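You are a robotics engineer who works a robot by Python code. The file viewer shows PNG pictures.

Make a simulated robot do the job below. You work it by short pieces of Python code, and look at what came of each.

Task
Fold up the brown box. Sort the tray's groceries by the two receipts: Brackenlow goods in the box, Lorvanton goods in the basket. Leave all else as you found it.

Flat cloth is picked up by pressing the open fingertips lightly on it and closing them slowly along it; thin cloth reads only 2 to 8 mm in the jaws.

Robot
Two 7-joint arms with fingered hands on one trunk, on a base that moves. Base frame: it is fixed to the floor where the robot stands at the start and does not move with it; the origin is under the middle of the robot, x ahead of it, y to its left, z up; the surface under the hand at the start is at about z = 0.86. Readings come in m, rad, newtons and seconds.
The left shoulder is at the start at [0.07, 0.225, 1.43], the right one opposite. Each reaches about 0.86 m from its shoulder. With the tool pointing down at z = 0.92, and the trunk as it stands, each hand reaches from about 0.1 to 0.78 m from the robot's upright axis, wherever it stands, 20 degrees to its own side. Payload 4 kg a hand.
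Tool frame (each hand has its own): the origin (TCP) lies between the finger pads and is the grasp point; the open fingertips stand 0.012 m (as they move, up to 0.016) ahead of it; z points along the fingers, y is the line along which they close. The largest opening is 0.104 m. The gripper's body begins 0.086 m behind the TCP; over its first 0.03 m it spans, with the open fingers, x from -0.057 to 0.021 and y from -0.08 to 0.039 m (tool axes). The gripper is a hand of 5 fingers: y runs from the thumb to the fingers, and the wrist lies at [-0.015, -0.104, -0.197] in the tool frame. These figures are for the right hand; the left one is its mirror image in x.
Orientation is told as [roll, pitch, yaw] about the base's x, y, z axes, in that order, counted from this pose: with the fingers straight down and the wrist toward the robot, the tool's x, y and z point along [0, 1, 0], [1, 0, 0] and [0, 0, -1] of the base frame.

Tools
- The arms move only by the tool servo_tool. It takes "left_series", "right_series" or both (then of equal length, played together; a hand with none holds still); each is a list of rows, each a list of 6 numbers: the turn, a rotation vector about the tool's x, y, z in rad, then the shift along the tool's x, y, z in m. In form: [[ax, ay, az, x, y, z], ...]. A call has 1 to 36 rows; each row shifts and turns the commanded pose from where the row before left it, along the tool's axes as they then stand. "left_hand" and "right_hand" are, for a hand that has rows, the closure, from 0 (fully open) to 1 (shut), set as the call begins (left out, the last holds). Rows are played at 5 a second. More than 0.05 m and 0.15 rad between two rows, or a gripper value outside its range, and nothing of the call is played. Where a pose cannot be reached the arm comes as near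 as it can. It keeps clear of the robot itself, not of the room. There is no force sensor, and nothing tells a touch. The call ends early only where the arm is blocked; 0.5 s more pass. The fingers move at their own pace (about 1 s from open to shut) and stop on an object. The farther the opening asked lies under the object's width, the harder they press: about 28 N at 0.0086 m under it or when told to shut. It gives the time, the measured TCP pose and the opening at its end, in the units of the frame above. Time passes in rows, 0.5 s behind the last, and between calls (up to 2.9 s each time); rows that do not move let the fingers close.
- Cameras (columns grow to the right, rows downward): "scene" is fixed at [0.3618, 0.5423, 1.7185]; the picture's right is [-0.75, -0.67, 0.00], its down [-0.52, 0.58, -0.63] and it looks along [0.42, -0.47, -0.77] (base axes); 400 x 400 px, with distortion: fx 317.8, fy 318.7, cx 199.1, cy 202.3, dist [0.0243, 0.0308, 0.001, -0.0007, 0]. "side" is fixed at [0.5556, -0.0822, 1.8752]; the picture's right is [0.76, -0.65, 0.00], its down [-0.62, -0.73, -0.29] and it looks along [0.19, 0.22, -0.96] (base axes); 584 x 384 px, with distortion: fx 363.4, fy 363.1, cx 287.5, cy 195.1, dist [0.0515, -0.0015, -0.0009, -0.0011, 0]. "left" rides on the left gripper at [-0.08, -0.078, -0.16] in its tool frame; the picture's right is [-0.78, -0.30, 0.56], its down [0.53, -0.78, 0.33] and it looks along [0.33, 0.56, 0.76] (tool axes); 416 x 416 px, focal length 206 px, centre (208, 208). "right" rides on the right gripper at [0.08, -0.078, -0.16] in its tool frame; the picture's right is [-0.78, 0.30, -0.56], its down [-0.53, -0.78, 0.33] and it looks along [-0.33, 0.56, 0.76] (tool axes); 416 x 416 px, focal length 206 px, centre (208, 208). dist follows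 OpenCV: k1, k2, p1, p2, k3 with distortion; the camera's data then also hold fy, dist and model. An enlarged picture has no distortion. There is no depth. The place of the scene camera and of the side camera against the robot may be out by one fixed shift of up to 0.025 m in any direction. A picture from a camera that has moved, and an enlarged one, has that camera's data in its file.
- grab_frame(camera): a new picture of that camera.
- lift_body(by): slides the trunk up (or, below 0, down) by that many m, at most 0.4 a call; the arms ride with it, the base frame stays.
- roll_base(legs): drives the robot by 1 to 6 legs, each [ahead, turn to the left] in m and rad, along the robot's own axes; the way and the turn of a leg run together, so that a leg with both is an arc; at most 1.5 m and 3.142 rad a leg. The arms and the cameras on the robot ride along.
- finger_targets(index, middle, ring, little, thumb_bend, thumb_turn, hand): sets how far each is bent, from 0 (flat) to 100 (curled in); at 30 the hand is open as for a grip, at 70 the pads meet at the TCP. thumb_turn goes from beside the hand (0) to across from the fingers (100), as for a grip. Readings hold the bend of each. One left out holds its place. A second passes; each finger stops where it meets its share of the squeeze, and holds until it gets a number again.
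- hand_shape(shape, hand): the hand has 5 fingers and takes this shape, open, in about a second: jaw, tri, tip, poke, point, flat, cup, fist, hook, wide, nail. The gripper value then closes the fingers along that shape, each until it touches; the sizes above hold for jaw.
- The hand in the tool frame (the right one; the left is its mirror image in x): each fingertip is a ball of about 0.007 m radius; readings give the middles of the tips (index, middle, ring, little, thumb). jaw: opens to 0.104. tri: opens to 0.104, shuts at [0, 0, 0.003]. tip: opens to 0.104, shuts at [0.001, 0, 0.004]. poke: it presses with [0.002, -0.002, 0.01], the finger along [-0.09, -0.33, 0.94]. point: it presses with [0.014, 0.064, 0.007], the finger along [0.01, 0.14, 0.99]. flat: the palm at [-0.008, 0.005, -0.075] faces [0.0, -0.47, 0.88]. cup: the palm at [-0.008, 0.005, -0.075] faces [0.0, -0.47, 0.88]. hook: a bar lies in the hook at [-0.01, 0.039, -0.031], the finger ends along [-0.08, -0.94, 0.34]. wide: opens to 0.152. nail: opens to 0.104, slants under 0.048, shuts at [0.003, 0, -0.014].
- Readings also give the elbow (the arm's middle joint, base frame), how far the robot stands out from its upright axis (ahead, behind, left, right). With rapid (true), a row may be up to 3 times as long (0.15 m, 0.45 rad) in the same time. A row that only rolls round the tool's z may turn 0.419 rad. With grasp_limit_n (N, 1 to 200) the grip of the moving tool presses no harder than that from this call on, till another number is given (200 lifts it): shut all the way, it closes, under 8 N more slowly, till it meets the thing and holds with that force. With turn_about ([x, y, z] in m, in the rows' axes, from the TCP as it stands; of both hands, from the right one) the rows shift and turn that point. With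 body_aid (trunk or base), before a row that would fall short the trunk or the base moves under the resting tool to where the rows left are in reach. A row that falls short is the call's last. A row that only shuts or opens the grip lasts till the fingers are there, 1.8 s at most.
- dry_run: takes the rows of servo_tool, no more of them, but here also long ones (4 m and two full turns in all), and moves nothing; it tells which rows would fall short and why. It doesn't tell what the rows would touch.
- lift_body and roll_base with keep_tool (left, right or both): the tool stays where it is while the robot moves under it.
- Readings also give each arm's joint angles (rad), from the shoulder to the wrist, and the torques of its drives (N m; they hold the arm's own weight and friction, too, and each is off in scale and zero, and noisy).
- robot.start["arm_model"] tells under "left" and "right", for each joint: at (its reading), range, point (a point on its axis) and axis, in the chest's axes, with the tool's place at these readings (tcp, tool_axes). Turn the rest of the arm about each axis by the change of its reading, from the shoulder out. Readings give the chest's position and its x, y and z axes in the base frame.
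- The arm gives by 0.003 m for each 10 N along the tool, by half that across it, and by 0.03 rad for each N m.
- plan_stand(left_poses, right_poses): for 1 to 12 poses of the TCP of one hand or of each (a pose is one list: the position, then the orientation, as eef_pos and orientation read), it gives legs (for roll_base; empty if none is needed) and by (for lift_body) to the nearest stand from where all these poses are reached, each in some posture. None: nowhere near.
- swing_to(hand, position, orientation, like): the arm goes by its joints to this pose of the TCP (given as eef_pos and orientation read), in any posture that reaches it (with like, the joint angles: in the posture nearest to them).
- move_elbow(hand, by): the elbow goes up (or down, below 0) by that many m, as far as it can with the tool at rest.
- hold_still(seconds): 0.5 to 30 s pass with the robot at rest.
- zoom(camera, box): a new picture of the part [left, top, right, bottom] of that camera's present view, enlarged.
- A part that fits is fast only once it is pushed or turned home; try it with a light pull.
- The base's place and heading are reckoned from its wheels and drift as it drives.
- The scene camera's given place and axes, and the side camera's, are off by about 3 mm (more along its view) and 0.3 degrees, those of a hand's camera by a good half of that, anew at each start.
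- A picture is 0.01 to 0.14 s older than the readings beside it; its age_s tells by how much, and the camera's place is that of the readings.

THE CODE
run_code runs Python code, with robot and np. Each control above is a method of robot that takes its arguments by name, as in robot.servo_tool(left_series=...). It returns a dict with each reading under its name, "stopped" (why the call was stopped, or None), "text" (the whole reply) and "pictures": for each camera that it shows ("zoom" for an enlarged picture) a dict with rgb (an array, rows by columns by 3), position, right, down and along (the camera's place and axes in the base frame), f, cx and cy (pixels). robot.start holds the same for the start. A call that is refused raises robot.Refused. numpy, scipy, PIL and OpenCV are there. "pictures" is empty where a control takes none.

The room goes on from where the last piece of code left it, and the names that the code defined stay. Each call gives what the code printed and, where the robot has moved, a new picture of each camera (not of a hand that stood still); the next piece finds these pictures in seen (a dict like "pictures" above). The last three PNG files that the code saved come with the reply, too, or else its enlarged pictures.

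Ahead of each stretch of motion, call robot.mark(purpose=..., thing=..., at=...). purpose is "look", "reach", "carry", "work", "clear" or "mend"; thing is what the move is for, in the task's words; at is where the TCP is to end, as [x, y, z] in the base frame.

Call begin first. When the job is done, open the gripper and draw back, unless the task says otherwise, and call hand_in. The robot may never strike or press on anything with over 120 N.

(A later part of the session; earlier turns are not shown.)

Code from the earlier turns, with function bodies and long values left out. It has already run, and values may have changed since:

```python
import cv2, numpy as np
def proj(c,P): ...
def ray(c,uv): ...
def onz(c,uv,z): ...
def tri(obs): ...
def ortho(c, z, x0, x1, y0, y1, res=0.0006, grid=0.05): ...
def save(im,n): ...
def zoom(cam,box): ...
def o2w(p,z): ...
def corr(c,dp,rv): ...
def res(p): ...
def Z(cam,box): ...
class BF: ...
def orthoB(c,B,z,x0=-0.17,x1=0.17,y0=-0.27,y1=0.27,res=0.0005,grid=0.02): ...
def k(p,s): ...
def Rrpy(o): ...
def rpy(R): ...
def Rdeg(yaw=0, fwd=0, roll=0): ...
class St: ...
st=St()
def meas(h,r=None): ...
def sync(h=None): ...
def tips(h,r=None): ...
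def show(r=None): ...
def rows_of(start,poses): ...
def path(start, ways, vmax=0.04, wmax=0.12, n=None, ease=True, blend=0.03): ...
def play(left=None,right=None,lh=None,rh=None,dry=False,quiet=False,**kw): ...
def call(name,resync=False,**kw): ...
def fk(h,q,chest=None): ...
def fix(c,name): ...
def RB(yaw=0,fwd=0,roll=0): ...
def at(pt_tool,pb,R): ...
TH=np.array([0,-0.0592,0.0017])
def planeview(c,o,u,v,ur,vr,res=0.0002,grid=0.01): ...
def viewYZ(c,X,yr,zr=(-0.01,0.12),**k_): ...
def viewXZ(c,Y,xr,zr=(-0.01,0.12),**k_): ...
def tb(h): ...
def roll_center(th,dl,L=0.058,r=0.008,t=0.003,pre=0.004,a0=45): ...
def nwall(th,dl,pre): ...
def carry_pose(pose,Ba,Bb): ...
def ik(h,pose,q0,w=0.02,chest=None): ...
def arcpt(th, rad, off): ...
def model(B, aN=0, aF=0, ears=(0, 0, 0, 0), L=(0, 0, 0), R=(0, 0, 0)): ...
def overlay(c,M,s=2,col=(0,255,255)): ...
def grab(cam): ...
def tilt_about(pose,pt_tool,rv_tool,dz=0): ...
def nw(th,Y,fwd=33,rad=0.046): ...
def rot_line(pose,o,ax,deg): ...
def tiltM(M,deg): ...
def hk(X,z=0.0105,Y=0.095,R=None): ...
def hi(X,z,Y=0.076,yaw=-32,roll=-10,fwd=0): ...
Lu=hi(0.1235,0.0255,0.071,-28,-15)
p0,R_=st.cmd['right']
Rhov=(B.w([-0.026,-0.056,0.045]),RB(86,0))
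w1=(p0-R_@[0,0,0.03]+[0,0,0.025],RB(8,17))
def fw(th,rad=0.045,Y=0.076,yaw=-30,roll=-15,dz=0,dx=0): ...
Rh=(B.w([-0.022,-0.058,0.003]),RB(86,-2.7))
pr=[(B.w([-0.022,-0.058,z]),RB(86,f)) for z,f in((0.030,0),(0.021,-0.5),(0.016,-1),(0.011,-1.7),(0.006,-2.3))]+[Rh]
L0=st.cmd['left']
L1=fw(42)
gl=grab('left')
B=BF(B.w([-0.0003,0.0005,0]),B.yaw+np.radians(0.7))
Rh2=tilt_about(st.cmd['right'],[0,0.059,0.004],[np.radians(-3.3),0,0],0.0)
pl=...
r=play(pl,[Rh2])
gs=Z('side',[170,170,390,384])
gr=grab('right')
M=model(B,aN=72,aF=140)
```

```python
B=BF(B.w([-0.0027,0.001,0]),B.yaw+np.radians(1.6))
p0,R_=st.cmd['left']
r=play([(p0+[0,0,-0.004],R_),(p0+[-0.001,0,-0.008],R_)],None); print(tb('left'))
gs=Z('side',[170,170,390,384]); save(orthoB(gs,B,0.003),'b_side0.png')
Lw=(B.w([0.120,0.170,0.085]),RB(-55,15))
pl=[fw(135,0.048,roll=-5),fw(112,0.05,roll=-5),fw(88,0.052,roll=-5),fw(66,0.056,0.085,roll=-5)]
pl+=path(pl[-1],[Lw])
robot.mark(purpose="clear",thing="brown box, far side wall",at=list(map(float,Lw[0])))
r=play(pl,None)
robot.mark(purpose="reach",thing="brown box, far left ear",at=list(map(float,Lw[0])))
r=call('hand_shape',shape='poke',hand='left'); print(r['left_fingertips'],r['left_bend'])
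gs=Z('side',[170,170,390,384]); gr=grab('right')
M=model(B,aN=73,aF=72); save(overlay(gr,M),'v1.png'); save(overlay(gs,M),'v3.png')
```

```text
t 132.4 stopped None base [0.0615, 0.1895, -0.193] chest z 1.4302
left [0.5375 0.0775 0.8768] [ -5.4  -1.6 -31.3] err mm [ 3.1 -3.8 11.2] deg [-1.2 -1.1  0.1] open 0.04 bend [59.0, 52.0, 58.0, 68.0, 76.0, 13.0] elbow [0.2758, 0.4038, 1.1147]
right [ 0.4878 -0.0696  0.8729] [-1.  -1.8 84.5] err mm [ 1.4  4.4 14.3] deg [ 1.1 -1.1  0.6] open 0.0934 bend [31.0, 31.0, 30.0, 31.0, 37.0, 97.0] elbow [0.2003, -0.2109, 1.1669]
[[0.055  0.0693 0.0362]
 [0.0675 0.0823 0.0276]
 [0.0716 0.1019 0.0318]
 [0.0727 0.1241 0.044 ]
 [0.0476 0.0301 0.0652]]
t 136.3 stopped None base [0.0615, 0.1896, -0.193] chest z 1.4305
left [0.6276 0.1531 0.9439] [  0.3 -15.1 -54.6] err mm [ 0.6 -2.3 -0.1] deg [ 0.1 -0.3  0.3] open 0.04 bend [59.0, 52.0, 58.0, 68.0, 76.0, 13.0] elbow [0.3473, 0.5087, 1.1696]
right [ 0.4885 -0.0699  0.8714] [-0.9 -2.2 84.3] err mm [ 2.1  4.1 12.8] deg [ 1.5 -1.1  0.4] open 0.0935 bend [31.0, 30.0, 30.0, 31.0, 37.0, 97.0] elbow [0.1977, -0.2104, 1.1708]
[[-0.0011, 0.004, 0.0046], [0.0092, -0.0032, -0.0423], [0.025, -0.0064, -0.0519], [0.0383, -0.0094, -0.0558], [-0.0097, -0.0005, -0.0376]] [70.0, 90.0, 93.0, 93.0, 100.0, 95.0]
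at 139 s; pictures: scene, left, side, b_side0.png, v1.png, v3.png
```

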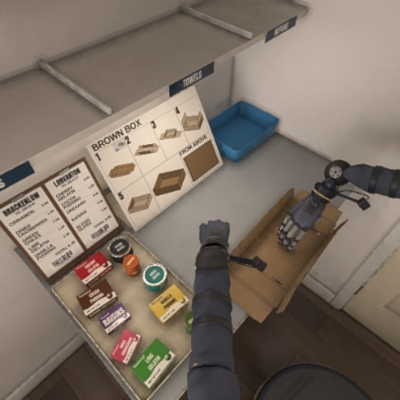

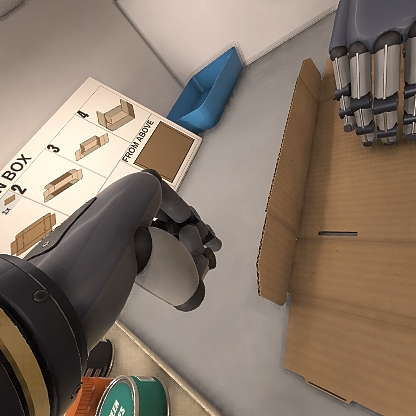

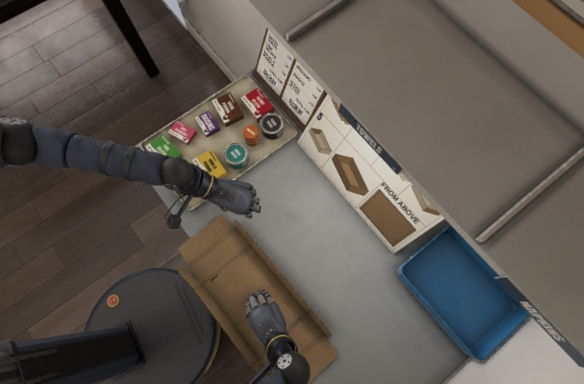

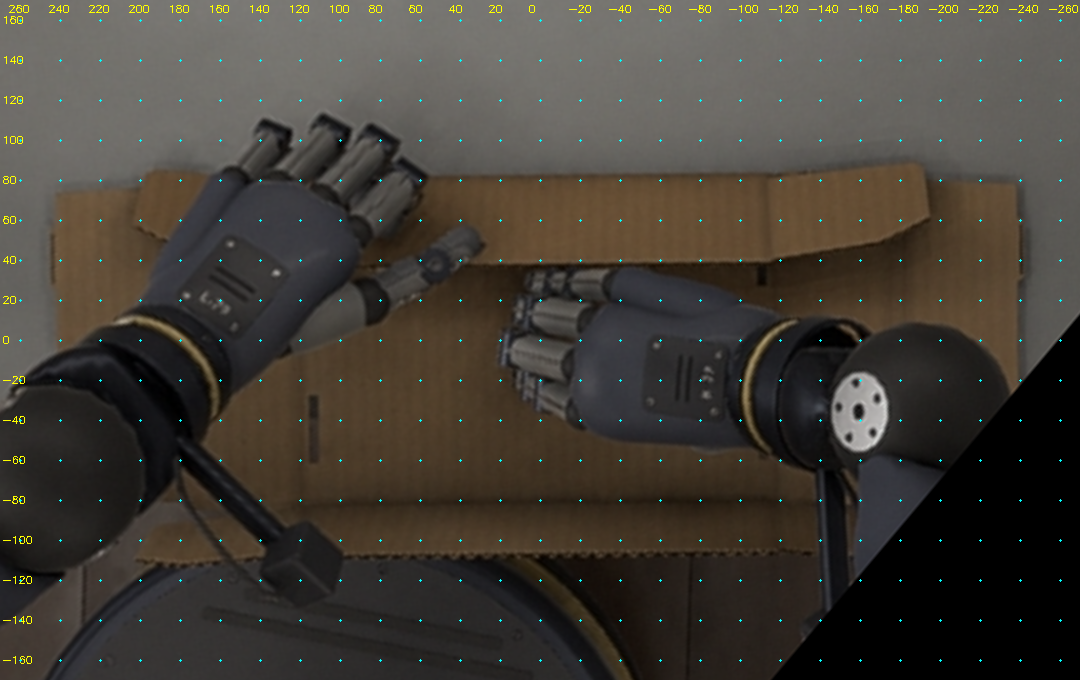

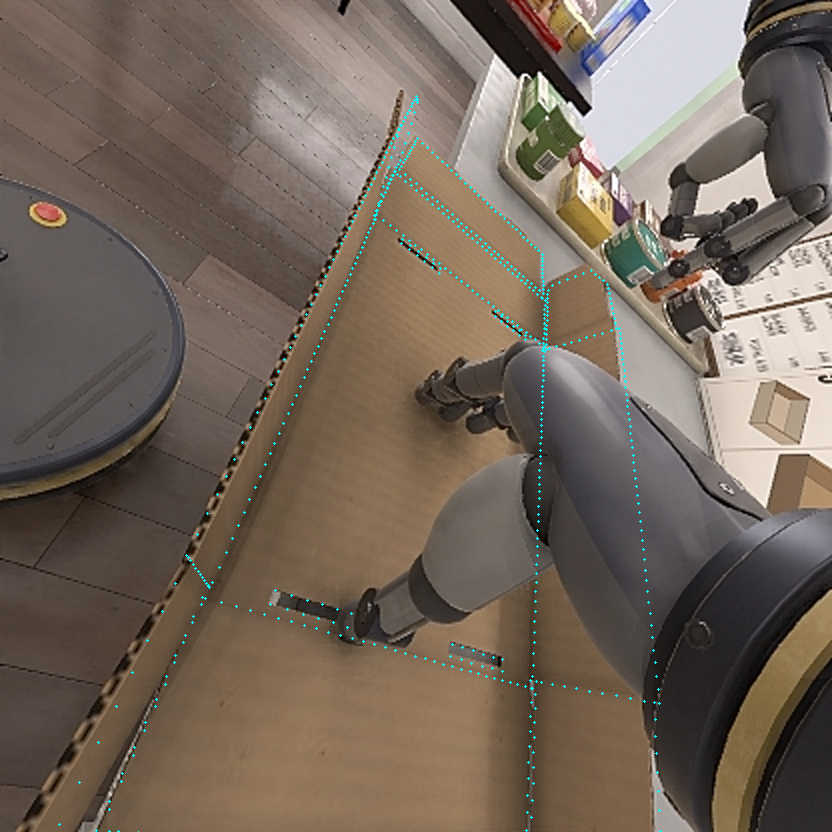

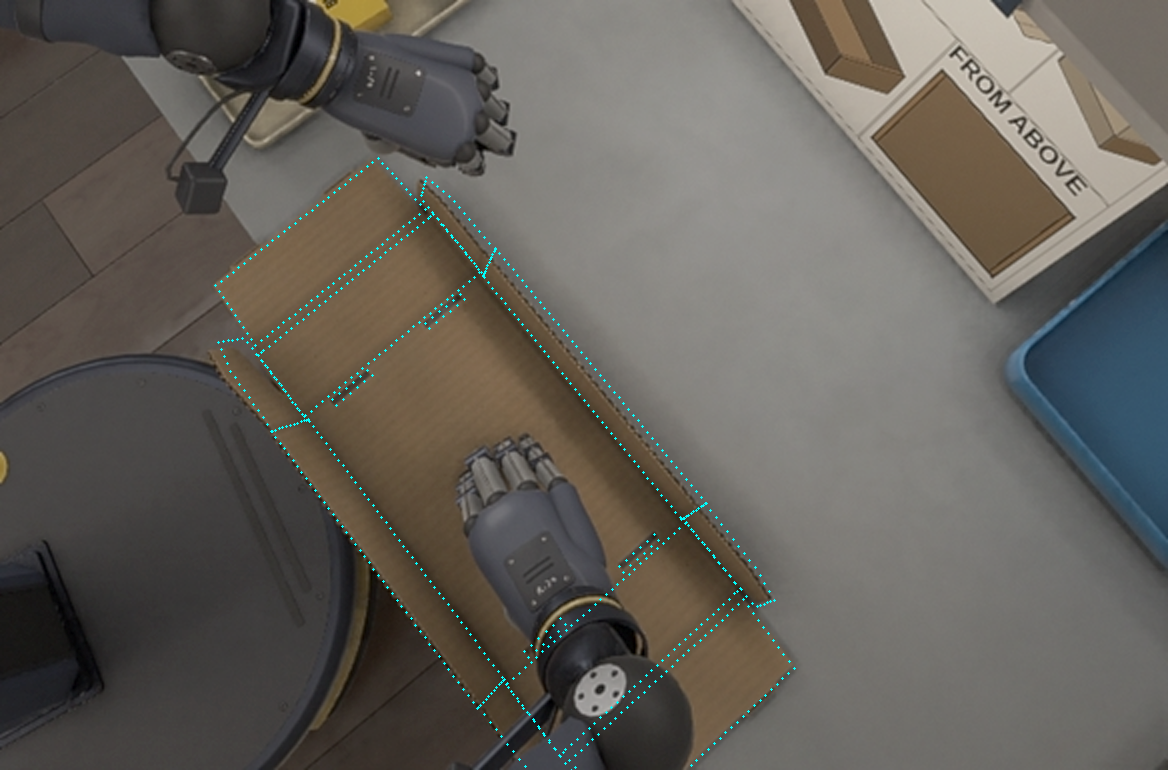

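```python
PK={'left':np.array(st.r['left_fingertips'][0])}
def earpt(sx,sy,a,beta,u=0.055,v=0.035,off=0.0085):
    A=np.radians(a); b=np.radians(beta)
    e=np.array([sx*np.cos(A),0,np.sin(A)]); n=np.array([-sx*np.sin(A),0,np.cos(A)]); y=np.array([0,sy,0.])
    d=y*np.cos(b)+n*np.sin(b); m=-(n*np.cos(b)-y*np.sin(b))
    return np.array([sx*0.082,sy*0.115,0.0015])+v*e+u*d+off*m
def earv(beta): return 0.037-0.005*np.sin(np.radians(np.clip(beta,0,180)))
Re=RB(-60,6)
def le(sx,a,beta,**k_): return at(PK['left'],earpt(sx,1,a,beta,v=earv(beta),**k_),Re)
pl=path(st.cmd['left'],[le(1,77,-18)],vmax=0.03)
pl+=[le(1,77,b) for b in (0,20,42,64,86,106,124,140,151,156)]
print(np.array([B.b(p+R@PK['left']) for p,R in pl]).round(3))
robot.mark(purpose="work",thing="brown box, far left ear",at=list(map(float,pl[-1][0])))
r=play(pl,None); print(tb('left'))
gs=Z('side',[170,190,350,340]); gl=grab('left')
M=model(B,aN=73,aF=72,ears=(0,0,150,0)); save(overlay(gl,M),'v1.png'); save(overlay(gs,M),'v3.png')
```

```text
[[0.121 0.165 0.072]
 [0.118 0.165 0.055]
 [0.116 0.165 0.038]
 [0.115 0.165 0.032]
 [0.099 0.17  0.036]
 [0.079 0.17  0.038]
 [0.06  0.162 0.041]
 [0.045 0.147 0.043]
 [0.036 0.127 0.045]
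 [0.035 0.108 0.045]
 [0.04  0.091 0.045]
 [0.049 0.078 0.044]
 [0.057 0.071 0.043]
 [0.061 0.068 0.042]]
t 143.0 stopped None base [0.0615, 0.1896, -0.193] chest z 1.4305
left [0.5664 0.0554 0.9046] [  0.3  -6.1 -59.8] err mm [-0.2 -2.4 -0.9] deg [ 0.1 -0.3  0.1] open 0.0001 bend [71.0, 93.0, 95.0, 96.0, 100.0, 100.0] elbow [0.3492, 0.4216, 1.1484]
right [ 0.4884 -0.0712  0.8717] [-0.9 -2.2 84.3] err mm [ 2.   2.8 13.1] deg [ 1.5 -1.1  0.4] open 0.0927 bend [31.0, 30.0, 30.0, 31.0, 38.0, 97.0] elbow [0.1977, -0.2104, 1.1708]
[[0.0576 0.069  0.0425]
 [0.0622 0.082  0.0929]
 [0.0738 0.0936 0.0991]
 [0.0835 0.1019 0.1061]
 [0.0493 0.0742 0.0861]]
at 144 s; pictures: scene, left, side, v1.png, v3.png
```

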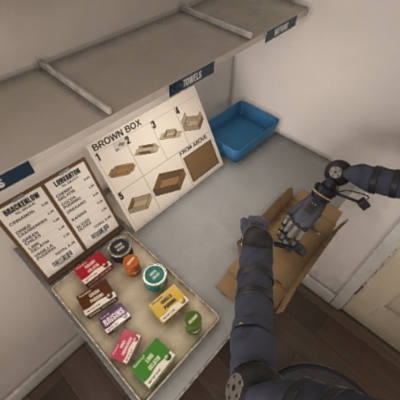

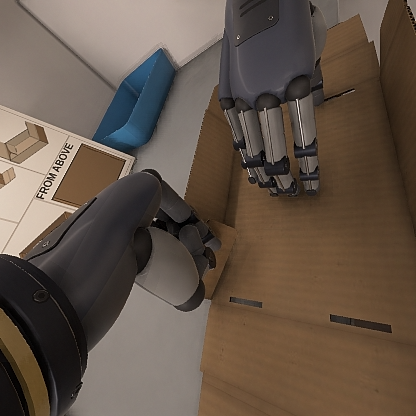

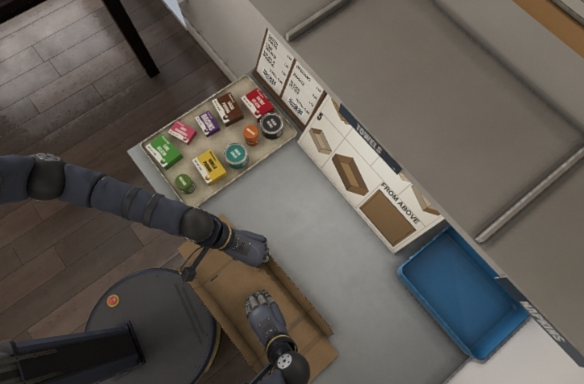

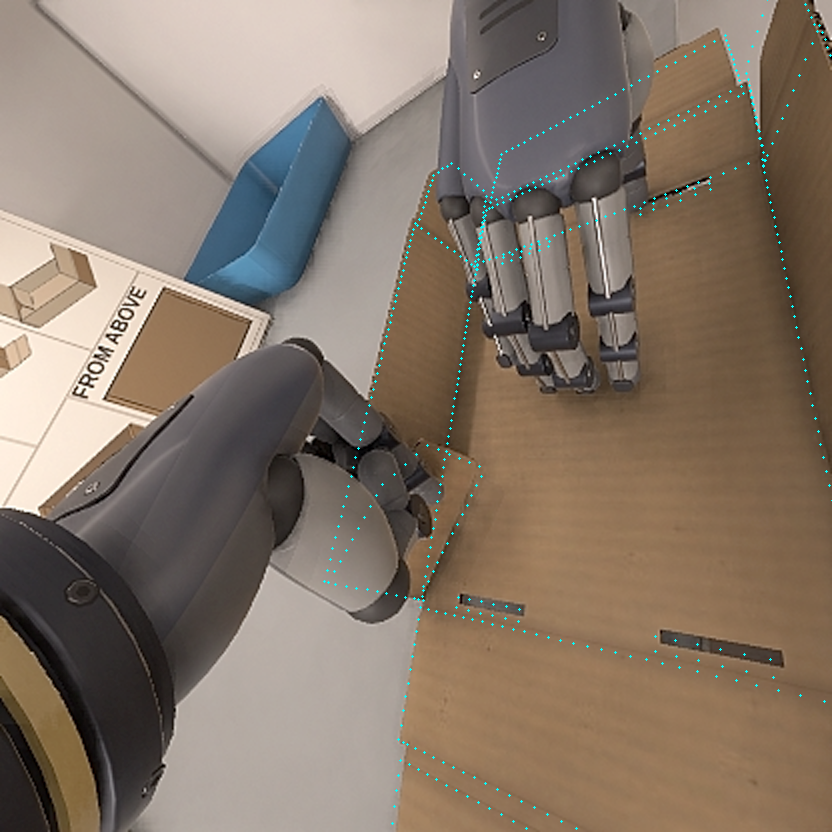

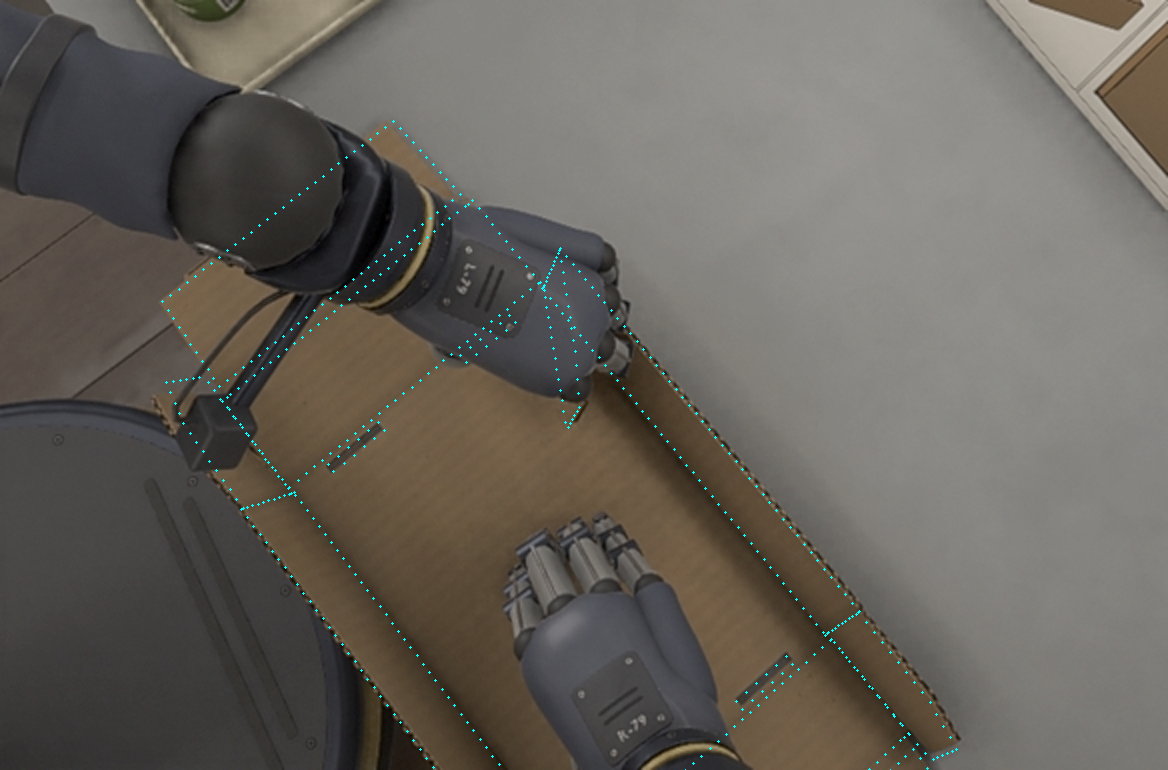

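```python
def lp(p): return at(PK['left'],p,Re)
pl=[le(1,77,b) for b in (146,124,100,76)]
pl+=path(pl[-1],[lp([0.020,0.175,0.043]),lp([-0.060,0.215,0.040]),lp([-0.118,0.213,0.036]),le(-1,73,-22)],vmax=0.04,blend=0.012)[0:]
print(np.array([B.b(p+R@PK['left']) for p,R in pl]).round(3))
robot.mark(purpose="reach",thing="brown box, near left ear",at=list(map(float,pl[-1][0])))
r=play(pl,None); print(tb('left'))
gs=Z('side',[170,190,350,340]); gr=grab('right')
M=model(B,aN=73,aF=76,ears=(0,0,85,0)); save(overlay(gr,M),'v1.png'); save(overlay(gs,M),'v3.png')
```

```text
[[ 0.053  0.074  0.043]
 [ 0.04   0.091  0.045]
 [ 0.035  0.114  0.045]
 [ 0.039  0.137  0.044]
 [ 0.03   0.154  0.044]
 [ 0.009  0.181  0.043]
 [-0.024  0.197  0.041]
 [-0.057  0.213  0.04 ]
 [-0.092  0.214  0.038]
 [-0.118  0.202  0.034]
 [-0.12   0.175  0.03 ]
 [-0.12   0.163  0.029]]
t 147.5 stopped None base [0.0615, 0.1895, -0.193] chest z 1.4308
left [0.3871 0.1499 0.891 ] [  0.3  -6.1 -59.8] err mm [ 1.4 -1.9 -0.7] deg [ 0.1 -0.3  0.1] open 0.0001 bend [71.0, 93.0, 95.0, 96.0, 100.0, 100.0] elbow [0.2061, 0.539, 1.1325]
right [ 0.4886 -0.0714  0.8716] [-0.9 -2.2 84.3] err mm [ 2.2  2.6 13. ] deg [ 1.5 -1.1  0.4] open 0.092 bend [31.0, 30.0, 30.0, 31.0, 38.0, 97.0] elbow [0.2, -0.209, 1.1668]
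[[-0.1227  0.1636  0.0291]
 [-0.1168  0.1771  0.0793]
 [-0.1051  0.1887  0.0855]
 [-0.096   0.197   0.0932]
 [-0.1297  0.1693  0.0725]]
at 148 s; pictures: scene, left, side, v1.png, v3.png
```

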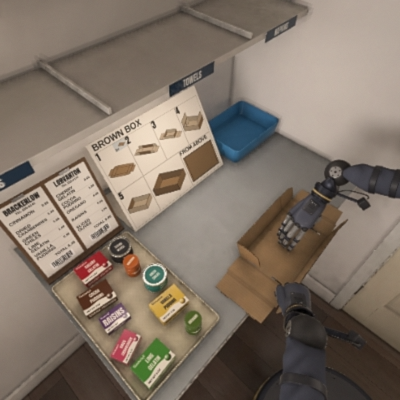

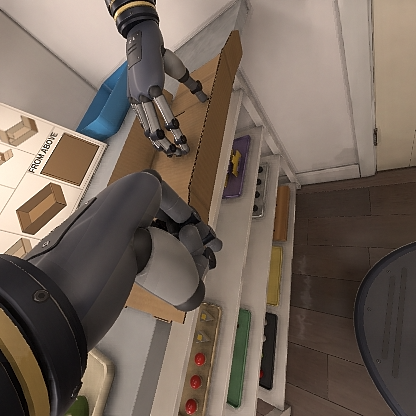

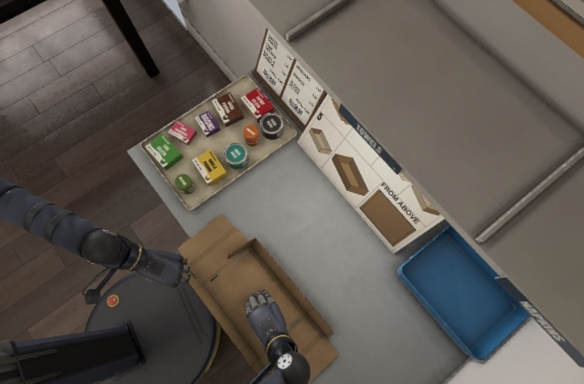

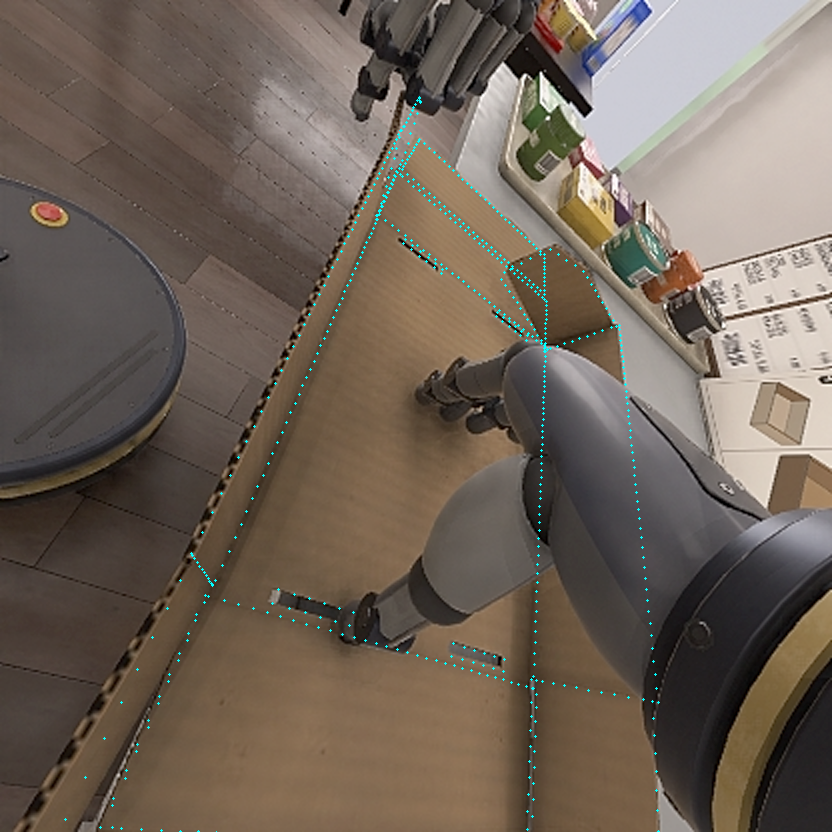

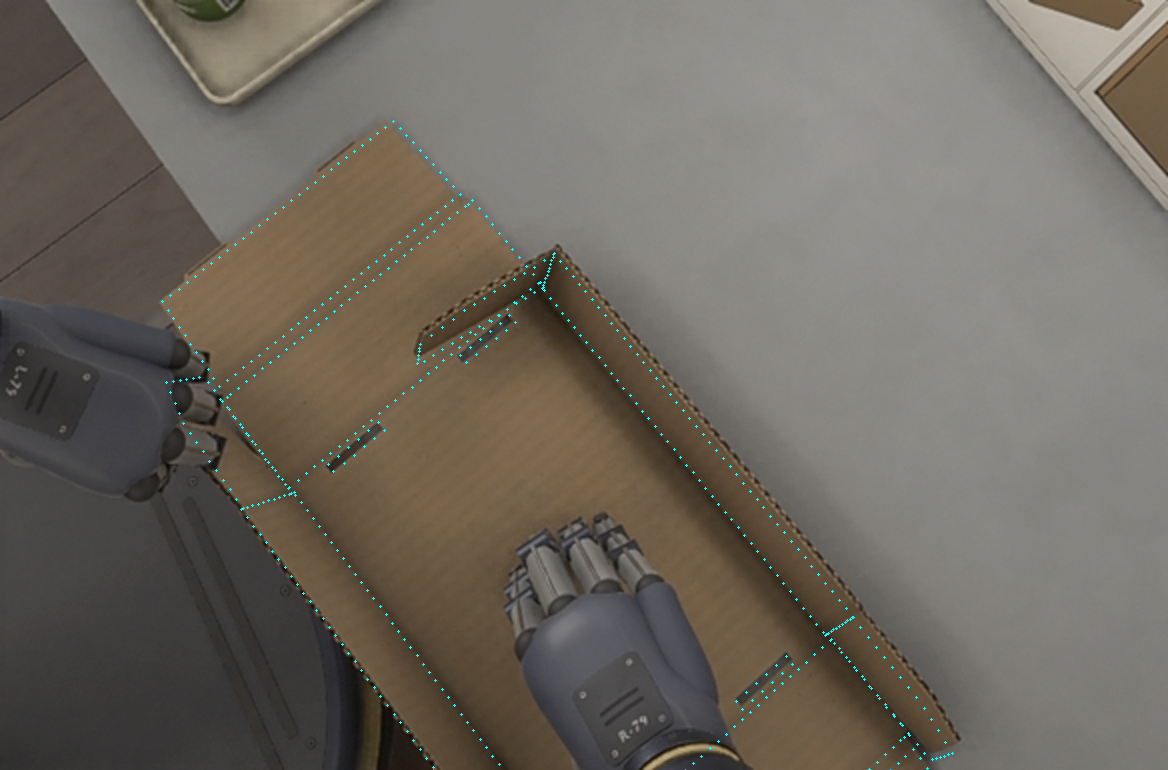

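```python
pl=[le(-1,73,b) for b in (-4,18,41,64,86,106,124,140,151,157)]
robot.mark(purpose="work",thing="brown box, near left ear",at=list(map(float,pl[-1][0])))
r=play(pl,None); print(tb('left'))
gs0=Z('side',[170,190,350,340])
pl=[le(-1,73,b) for b in (146,124,100,76)]
Lw=(B.w([-0.135,0.235,0.030]),RB(-30,40))
pl+=path(pl[-1],[lp([-0.045,0.175,0.046]),Lw],vmax=0.035,blend=0.012)
robot.mark(purpose="reach",thing="brown box, left end flap",at=list(map(float,Lw[0])))
r=play(pl,None)
r=call('hand_shape',shape='jaw',hand='left'); print(tb('left'))
gs=Z('side',[170,190,350,340]); gr=grab('right')
M=model(B,aN=70,aF=72,ears=(85,0,84,0)); save(overlay(gr,M),'v1.png'); save(overlay(gs,M),'v3.png')
```

```text
t 151.7 stopped None base [0.0615, 0.1895, -0.193] chest z 1.4308
left [0.4407 0.0544 0.9062] [  0.2  -6.1 -59.8] err mm [-1.2 -2.5 -0.5] deg [ 0.  -0.2  0.1] open 0.0001 bend [70.0, 93.0, 95.0, 96.0, 100.0, 100.0] elbow [0.2587, 0.4459, 1.1171]
right [ 0.4888 -0.0712  0.8715] [-1.1 -2.2 84.2] err mm [ 2.4  2.8 12.9] deg [ 1.5 -1.2  0.3] open 0.0918 bend [31.0, 30.0, 30.0, 31.0, 38.0, 97.0] elbow [0.1977, -0.2105, 1.1691]
[[-0.0665  0.0645  0.044 ]
 [-0.0634  0.0815  0.0945]
 [-0.0518  0.0931  0.1006]
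 [-0.0426  0.1014  0.1083]
 [-0.0763  0.0737  0.0877]]
t 156.2 stopped None base [0.0615, 0.1895, -0.193] chest z 1.4308
left [0.3731 0.2172 0.8892] [  0.5 -40.  -30.1] err mm [ 1.3 -2.3  0.2] deg [ 0.3 -0.2  0. ] open 0.0001 bend [71.0, 93.0, 95.0, 96.0, 100.0, 100.0] elbow [-0.0136, 0.4436, 1.1626]
right [ 0.4886 -0.0712  0.8715] [-1.  -2.1 84.2] err mm [ 2.2  2.8 12.9] deg [ 1.4 -1.1  0.3] open 0.0917 bend [31.0, 30.0, 30.0, 31.0, 38.0, 97.0] elbow [0.2016, -0.2081, 1.1663]
[[-0.0985  0.2074  0.0602]
 [-0.0919  0.2206  0.061 ]
 [-0.0837  0.2377  0.0616]
 [-0.0882  0.2565  0.0711]
 [-0.1703  0.2527 -0.0081]]
at 158 s; pictures: scene, left, side, v1.png, v3.png
```

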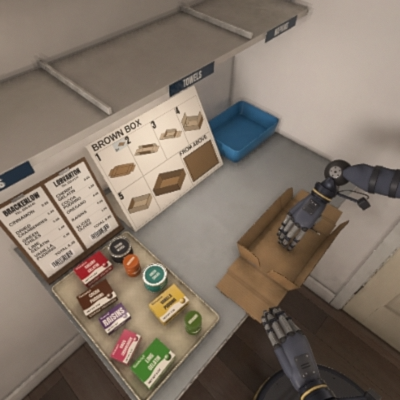

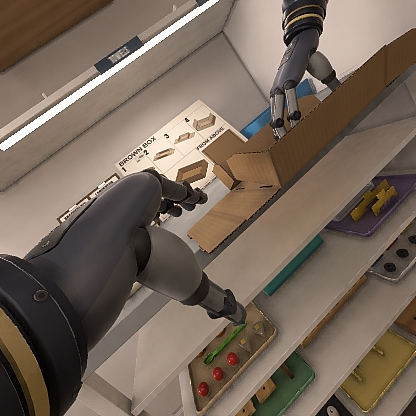

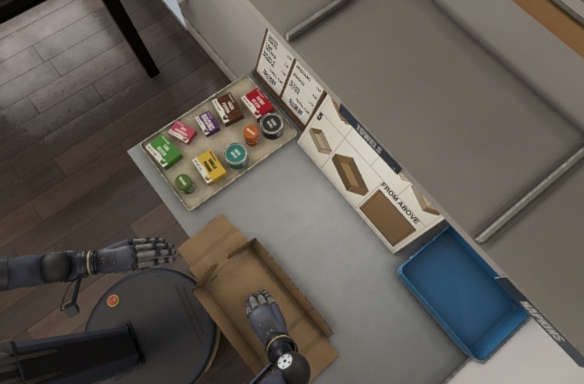

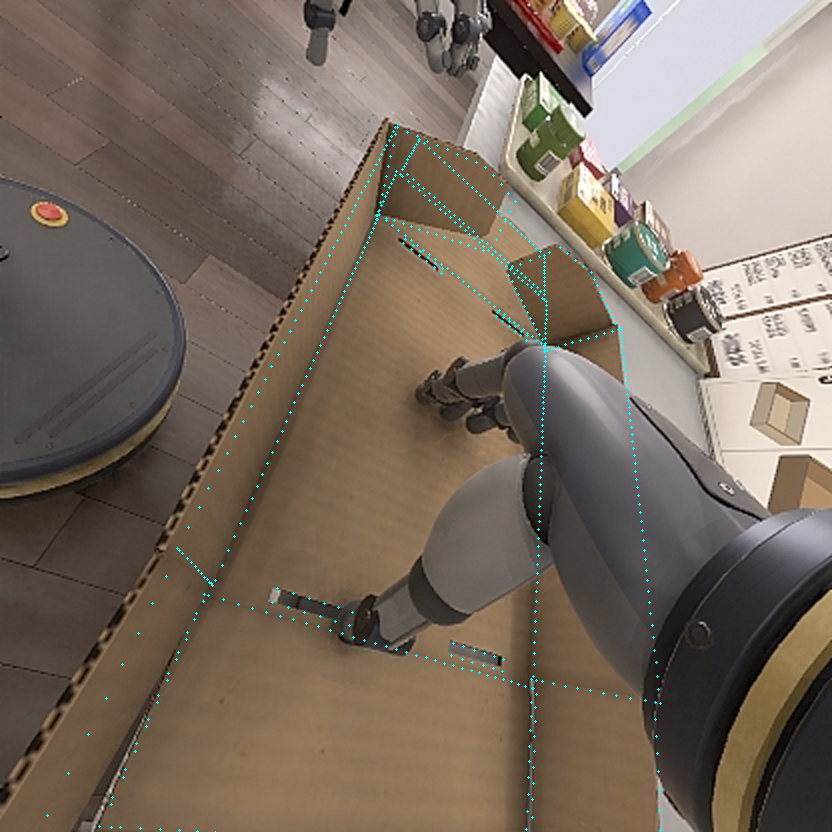

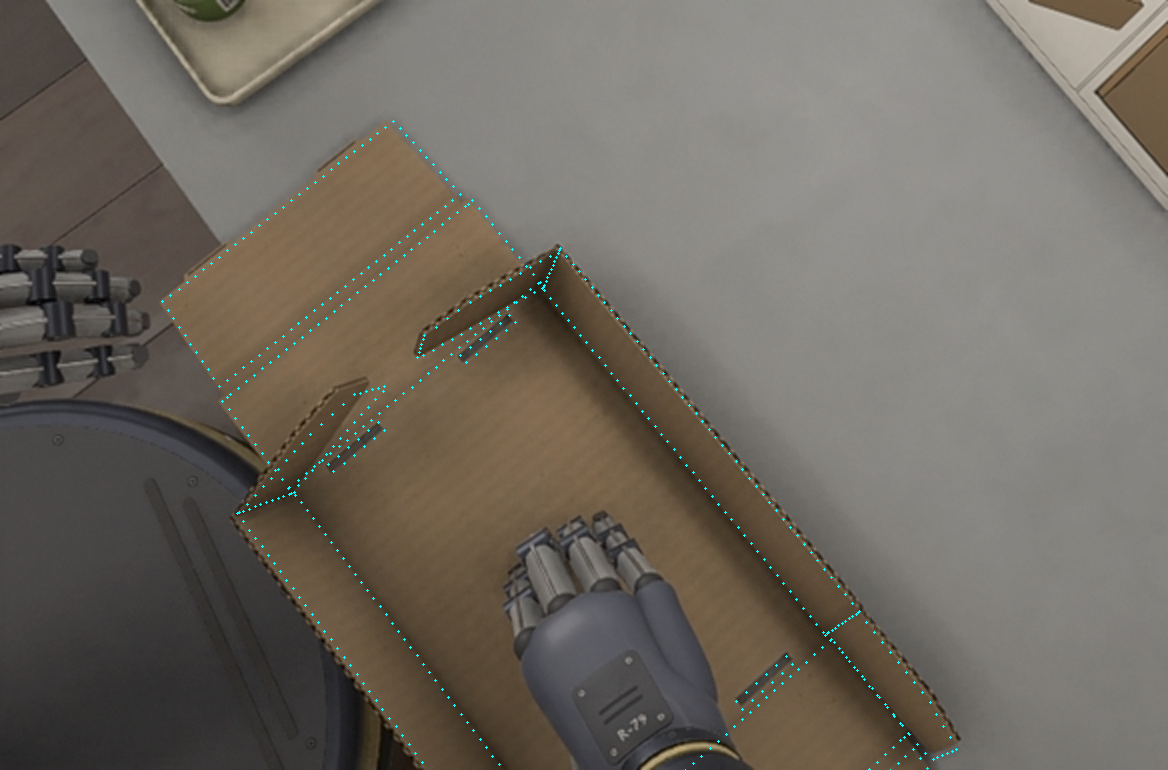

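```python
FI={'left':np.array([-0.006,0.0275,0.0065])}
def fp(h,pb,yaw,fwd): return at(FI[h],pb,RB(yaw,fwd))
pl=path(st.cmd['left'],[fp('left',[-0.112,0.222,-0.022],-21,55),fp('left',[-0.066,0.221,-0.023],-21,55)],vmax=0.022,blend=0.008)
play(pl,None,dry=True)
print(np.array([B.b(p+R@FI['left']) for p,R in pl]).round(3))
```

```text
every row is in reach
left fingertips at the last pose, as now bent (base frame): [[0.455, 0.199, 0.861], [0.462, 0.214, 0.863], [0.465, 0.231, 0.866], [0.455, 0.251, 0.875], [0.394, 0.229, 0.768]]
[[-0.115  0.218  0.032]
 [-0.114  0.219  0.014]
 [-0.113  0.221 -0.005]
 [-0.109  0.222 -0.021]
 [-0.089  0.221 -0.023]
 [-0.073  0.221 -0.023]
 [-0.066  0.221 -0.023]]
at 161 s; pictures: scene, side
```

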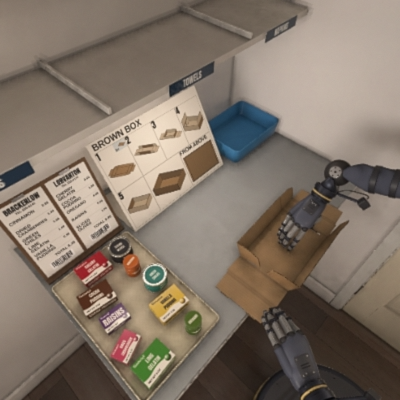

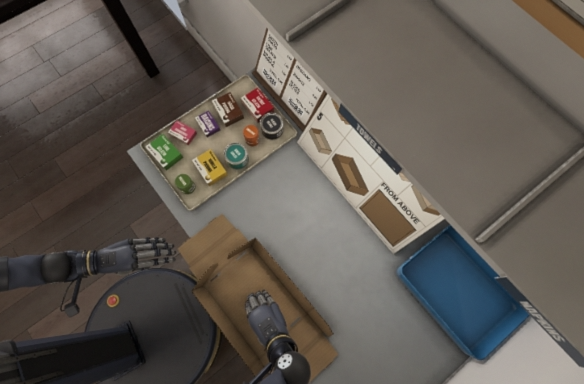

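```python
robot.mark(purpose="reach",thing="brown box, left end flap",at=list(map(float,pl[-1][0])))
r=play(pl,None,lh=0.605); print(tb('left'),r['left_fingertips'],r['left_joint angles'])
a=zoom('left',[120,100,300,280])
```

```text
t 163.2 stopped None base [0.0615, 0.1895, -0.193] chest z 1.4304
left [0.4237 0.2177 0.8173] [  0.6 -55.6 -21.3] err mm [ 0.4 -1.2  0.1] deg [ 0.1 -0.7  0. ] open 0.0393 bend [55.0, 55.0, 54.0, 54.0, 55.0, 100.0] elbow [0.0947, 0.4002, 1.1045]
right [ 0.4909 -0.072   0.8716] [-1.2 -2.2 83.9] err mm [ 4.5  2.  13. ] deg [ 1.4 -1.4  0. ] open 0.092 bend [31.0, 30.0, 30.0, 31.0, 38.0, 97.0] elbow [0.1977, -0.2079, 1.1653]
[[-0.0685  0.2209 -0.0217]
 [-0.0637  0.2374 -0.0214]
 [-0.0591  0.2517 -0.0172]
 [-0.0613  0.2702 -0.0095]
 [-0.0948  0.2378 -0.0643]] [[-0.0059, 0.0267, 0.0035], [0.0112, 0.026, 0.0022], [0.0262, 0.029, -0.0008], [0.0428, 0.0303, -0.0123], [0.0002, -0.0258, 0.0023]] [-0.3, -0.016, -0.288, 0.88, 0.115, 1.031, -0.168]
at 164 s; pictures: scene, left, side, 199_zoom.png
```

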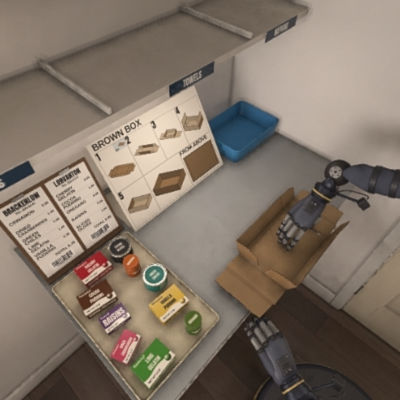

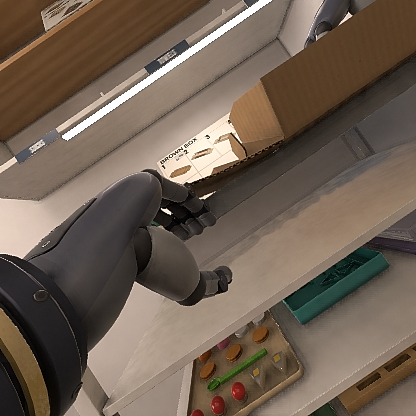

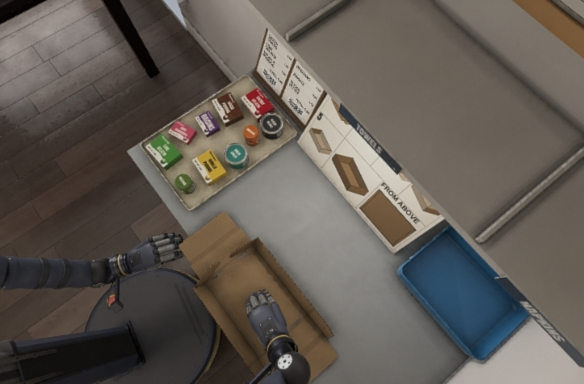

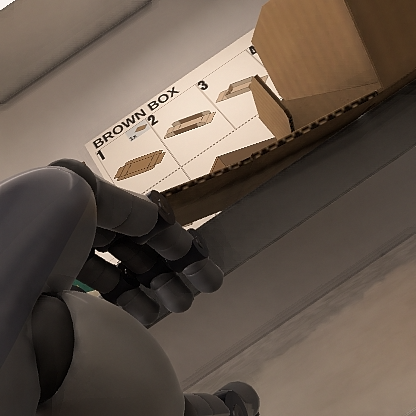

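```python
gs=Z('side',[160,190,360,384]); gr=grab('right'); gc=Z('scene',[200,230,320,350])
save(orthoB(gs,B,0.003),'b_side.png')
M=model(B,aN=67,aF=72,ears=(78,0,84,0)); save(np.hstack([overlay(gr,M)[:800],overlay(gc,M)]),'v1.png')
e=zoom('right',[140,0,290,150]); save(cv2.resize(e['rgb'],None,fx=2,fy=2),'v2.png')
```

```text
at 169 s; pictures: b_side.png, v1.png, v2.png
```

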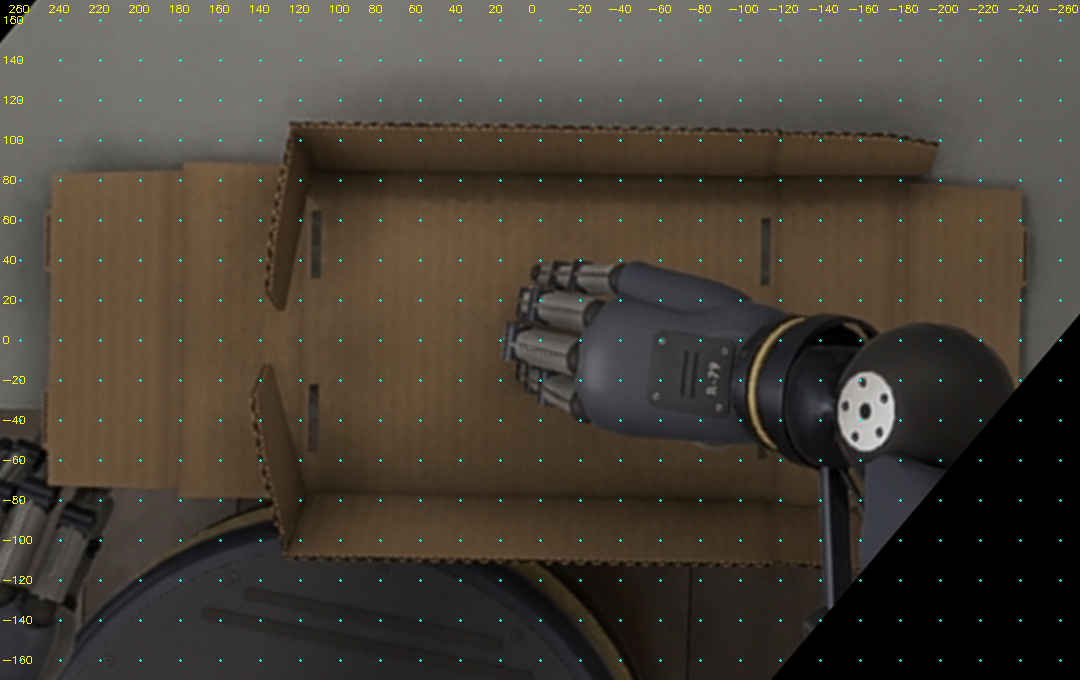

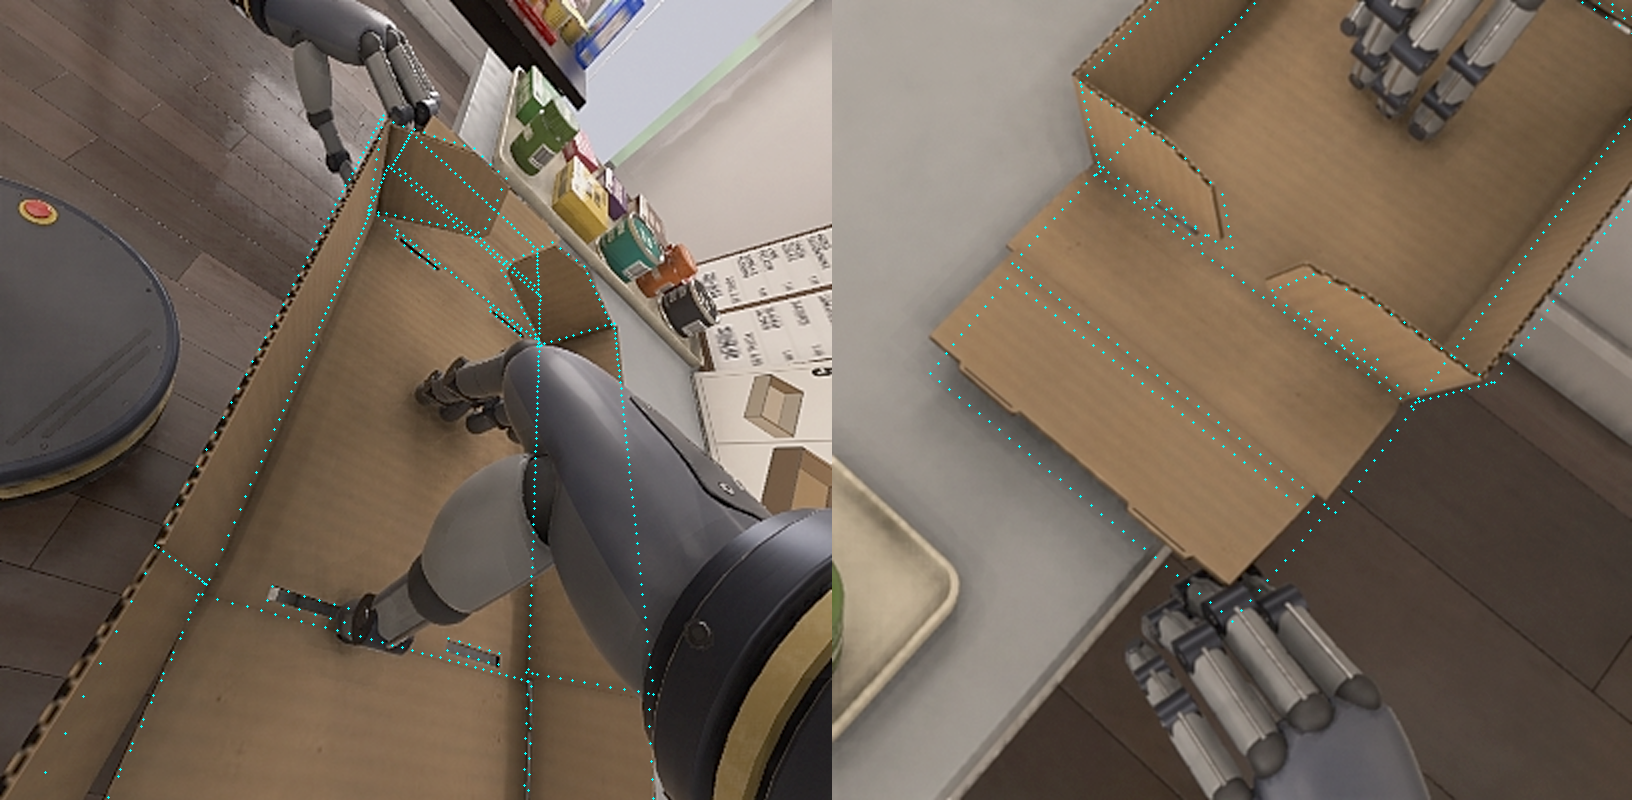

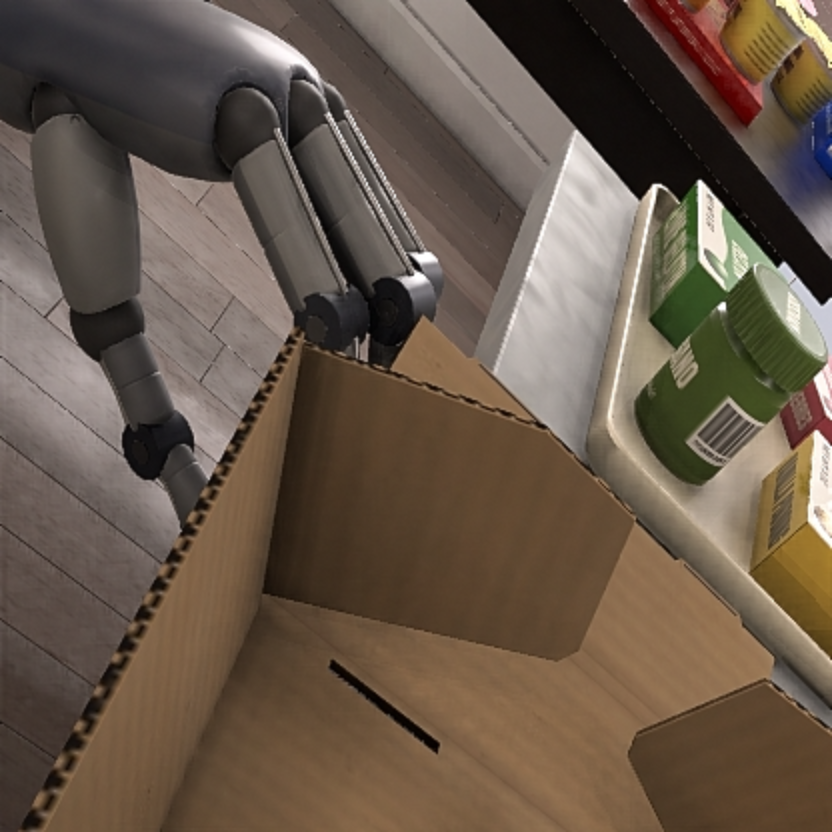

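```python
B=BF(B.w([0.0026,0.0,0]),B.yaw+np.radians(-1.0))
FI['left']=np.array(st.r['left_fingertips'][0]); FT={'left':np.array(st.r['left_fingertips'][4])}
def endpt(phi,psi,d=0.035,off=0.0085):
    # (inward, up) of a fingertip on the inner wall's outside; phi: outer wall, psi: fold over the top
    def dv(a): a=np.radians(a); return np.array([-np.cos(a),np.sin(a)])
    p=np.array([0,0.0015])+0.0585*dv(phi)+0.007*dv(phi+psi/2)+d*dv(phi+psi)
    return p+off*dv(phi+psi-90)
def ep(h,phi,psi,X,yaw,fwd,d=0.035):
    sy=1 if h=='left' else -1; c=endpt(phi,psi,d)
    return fp(h,[X,sy*(0.1185-c[0]),c[1]],-sy*yaw,fwd)
LIFT=[(1,0,-.072,24,55),(8,4,-.070,30,55),(16,8,-.068,37,54),(24,12,-.066,44,52),(32,16,-.063,51,50),(40,20,-.058,58,47),(48,24,-.051,65,44),(56,28,-.043,72,41),(64,32,-.034,79,38),(72,36,-.027,85,35),(79,41,-.023,89,32),(84,48,-.021,90,29),(87,58,-.020,90,27),(88,66,-.020,90,26)]
pl=[ep('left',*a) for a in LIFT]
print(np.array([np.r_[B.b(p+R@FI['left']),B.b(p+R@FT['left']),p+R@[0.015,-0.104,-0.197]] for p,R in pl]).round(3))
print(np.array([[np.linalg.norm(x[:3]),np.linalg.norm(x[3:])] for x in rows_of(st.cmd['left'],pl)]).max(0))
r=play(pl,None,dry=True)
```

```text
[[-0.072  0.219 -0.005 -0.098  0.237 -0.048  0.233  0.324  0.862]
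 [-0.07   0.219  0.01  -0.094  0.24  -0.032  0.249  0.346  0.877]
 [-0.068  0.217  0.026 -0.09   0.241 -0.015  0.269  0.366  0.898]
 [-0.066  0.211  0.042 -0.086  0.239  0.002  0.293  0.38   0.922]
 [-0.063  0.203  0.057 -0.08   0.234  0.018  0.32   0.389  0.945]
 [-0.058  0.193  0.071 -0.072  0.227  0.033  0.351  0.391  0.971]
 [-0.051  0.18   0.082 -0.062  0.218  0.046  0.385  0.387  0.994]
 [-0.043  0.166  0.09  -0.05   0.206  0.057  0.421  0.377  1.015]
 [-0.034  0.15   0.097 -0.036  0.193  0.065  0.459  0.362  1.033]
 [-0.027  0.134  0.1   -0.025  0.178  0.071  0.49   0.342  1.048]
 [-0.023  0.118  0.1   -0.018  0.164  0.074  0.509  0.321  1.06 ]
 [-0.021  0.105  0.098 -0.015  0.152  0.074  0.515  0.302  1.069]
 [-0.02   0.095  0.093 -0.014  0.142  0.07   0.515  0.287  1.072]
 [-0.02   0.089  0.089 -0.014  0.137  0.067  0.515  0.28   1.071]]
[0.1329 0.0203]
every row is in reach
left fingertips at the last pose, as now bent (base frame): [[0.492, 0.072, 0.947], [0.509, 0.072, 0.947], [0.525, 0.071, 0.952], [0.541, 0.075, 0.963], [0.498, 0.122, 0.924]]
at 171 s; pictures: scene, side
```

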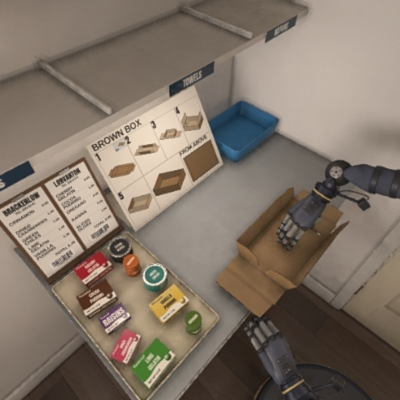

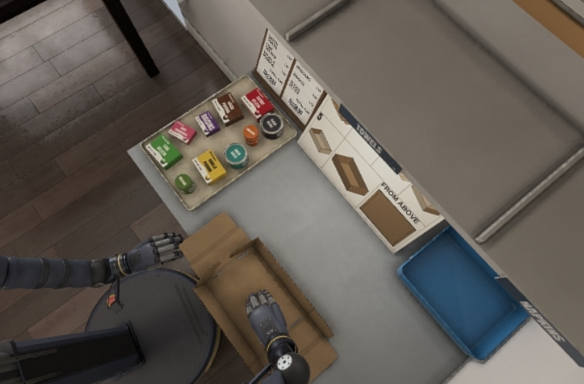

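```python
robot.mark(purpose="work",thing="brown box, left end wall",at=list(map(float,pl[-1][0])))
r=play(pl,None); print(tb('left'),r['left_joint angles'])
gs=Z('side',[160,190,360,384]); gr=zoom('right',[130,0,340,210]); gl=zoom('left',[130,110,380,360])
M=model(B,aN=72,aF=76,ears=(90,0,90,0),L=(88,33,33)); save(np.hstack([overlay(gr,M),overlay(gl,M)]),'v1.png'); save(orthoB(gs,B,0.003),'b_side.png')
```

```text
t 174.7 stopped None base [0.0615, 0.1895, -0.193] chest z 1.4304
left [0.4986 0.0975 0.9406] [  0.6 -25.8 -91.3] err mm [ 0.9 -2.4  1.2] deg [ 0.2 -0.5 -0.2] open 0.0408 bend [55.0, 54.0, 54.0, 54.0, 53.0, 100.0] elbow [0.4228, 0.5152, 1.2446]
right [ 0.4908 -0.072   0.8717] [-1.1 -2.2 83.2] err mm [ 4.4  2.  13.1] deg [ 1.4 -1.3 -0.7] open 0.0918 bend [31.0, 30.0, 30.0, 31.0, 38.0, 97.0] elbow [0.1964, -0.2115, 1.1646]
[[-0.0193  0.0868  0.09  ]
 [-0.0018  0.0855  0.0903]
 [ 0.0128  0.0865  0.0952]
 [ 0.0293  0.0902  0.1063]
 [-0.013   0.1354  0.0664]] [0.89, 0.574, -1.731, 1.422, -0.346, 0.298, 1.18]
at 176 s; pictures: scene, left, side, v1.png, b_side.png
```

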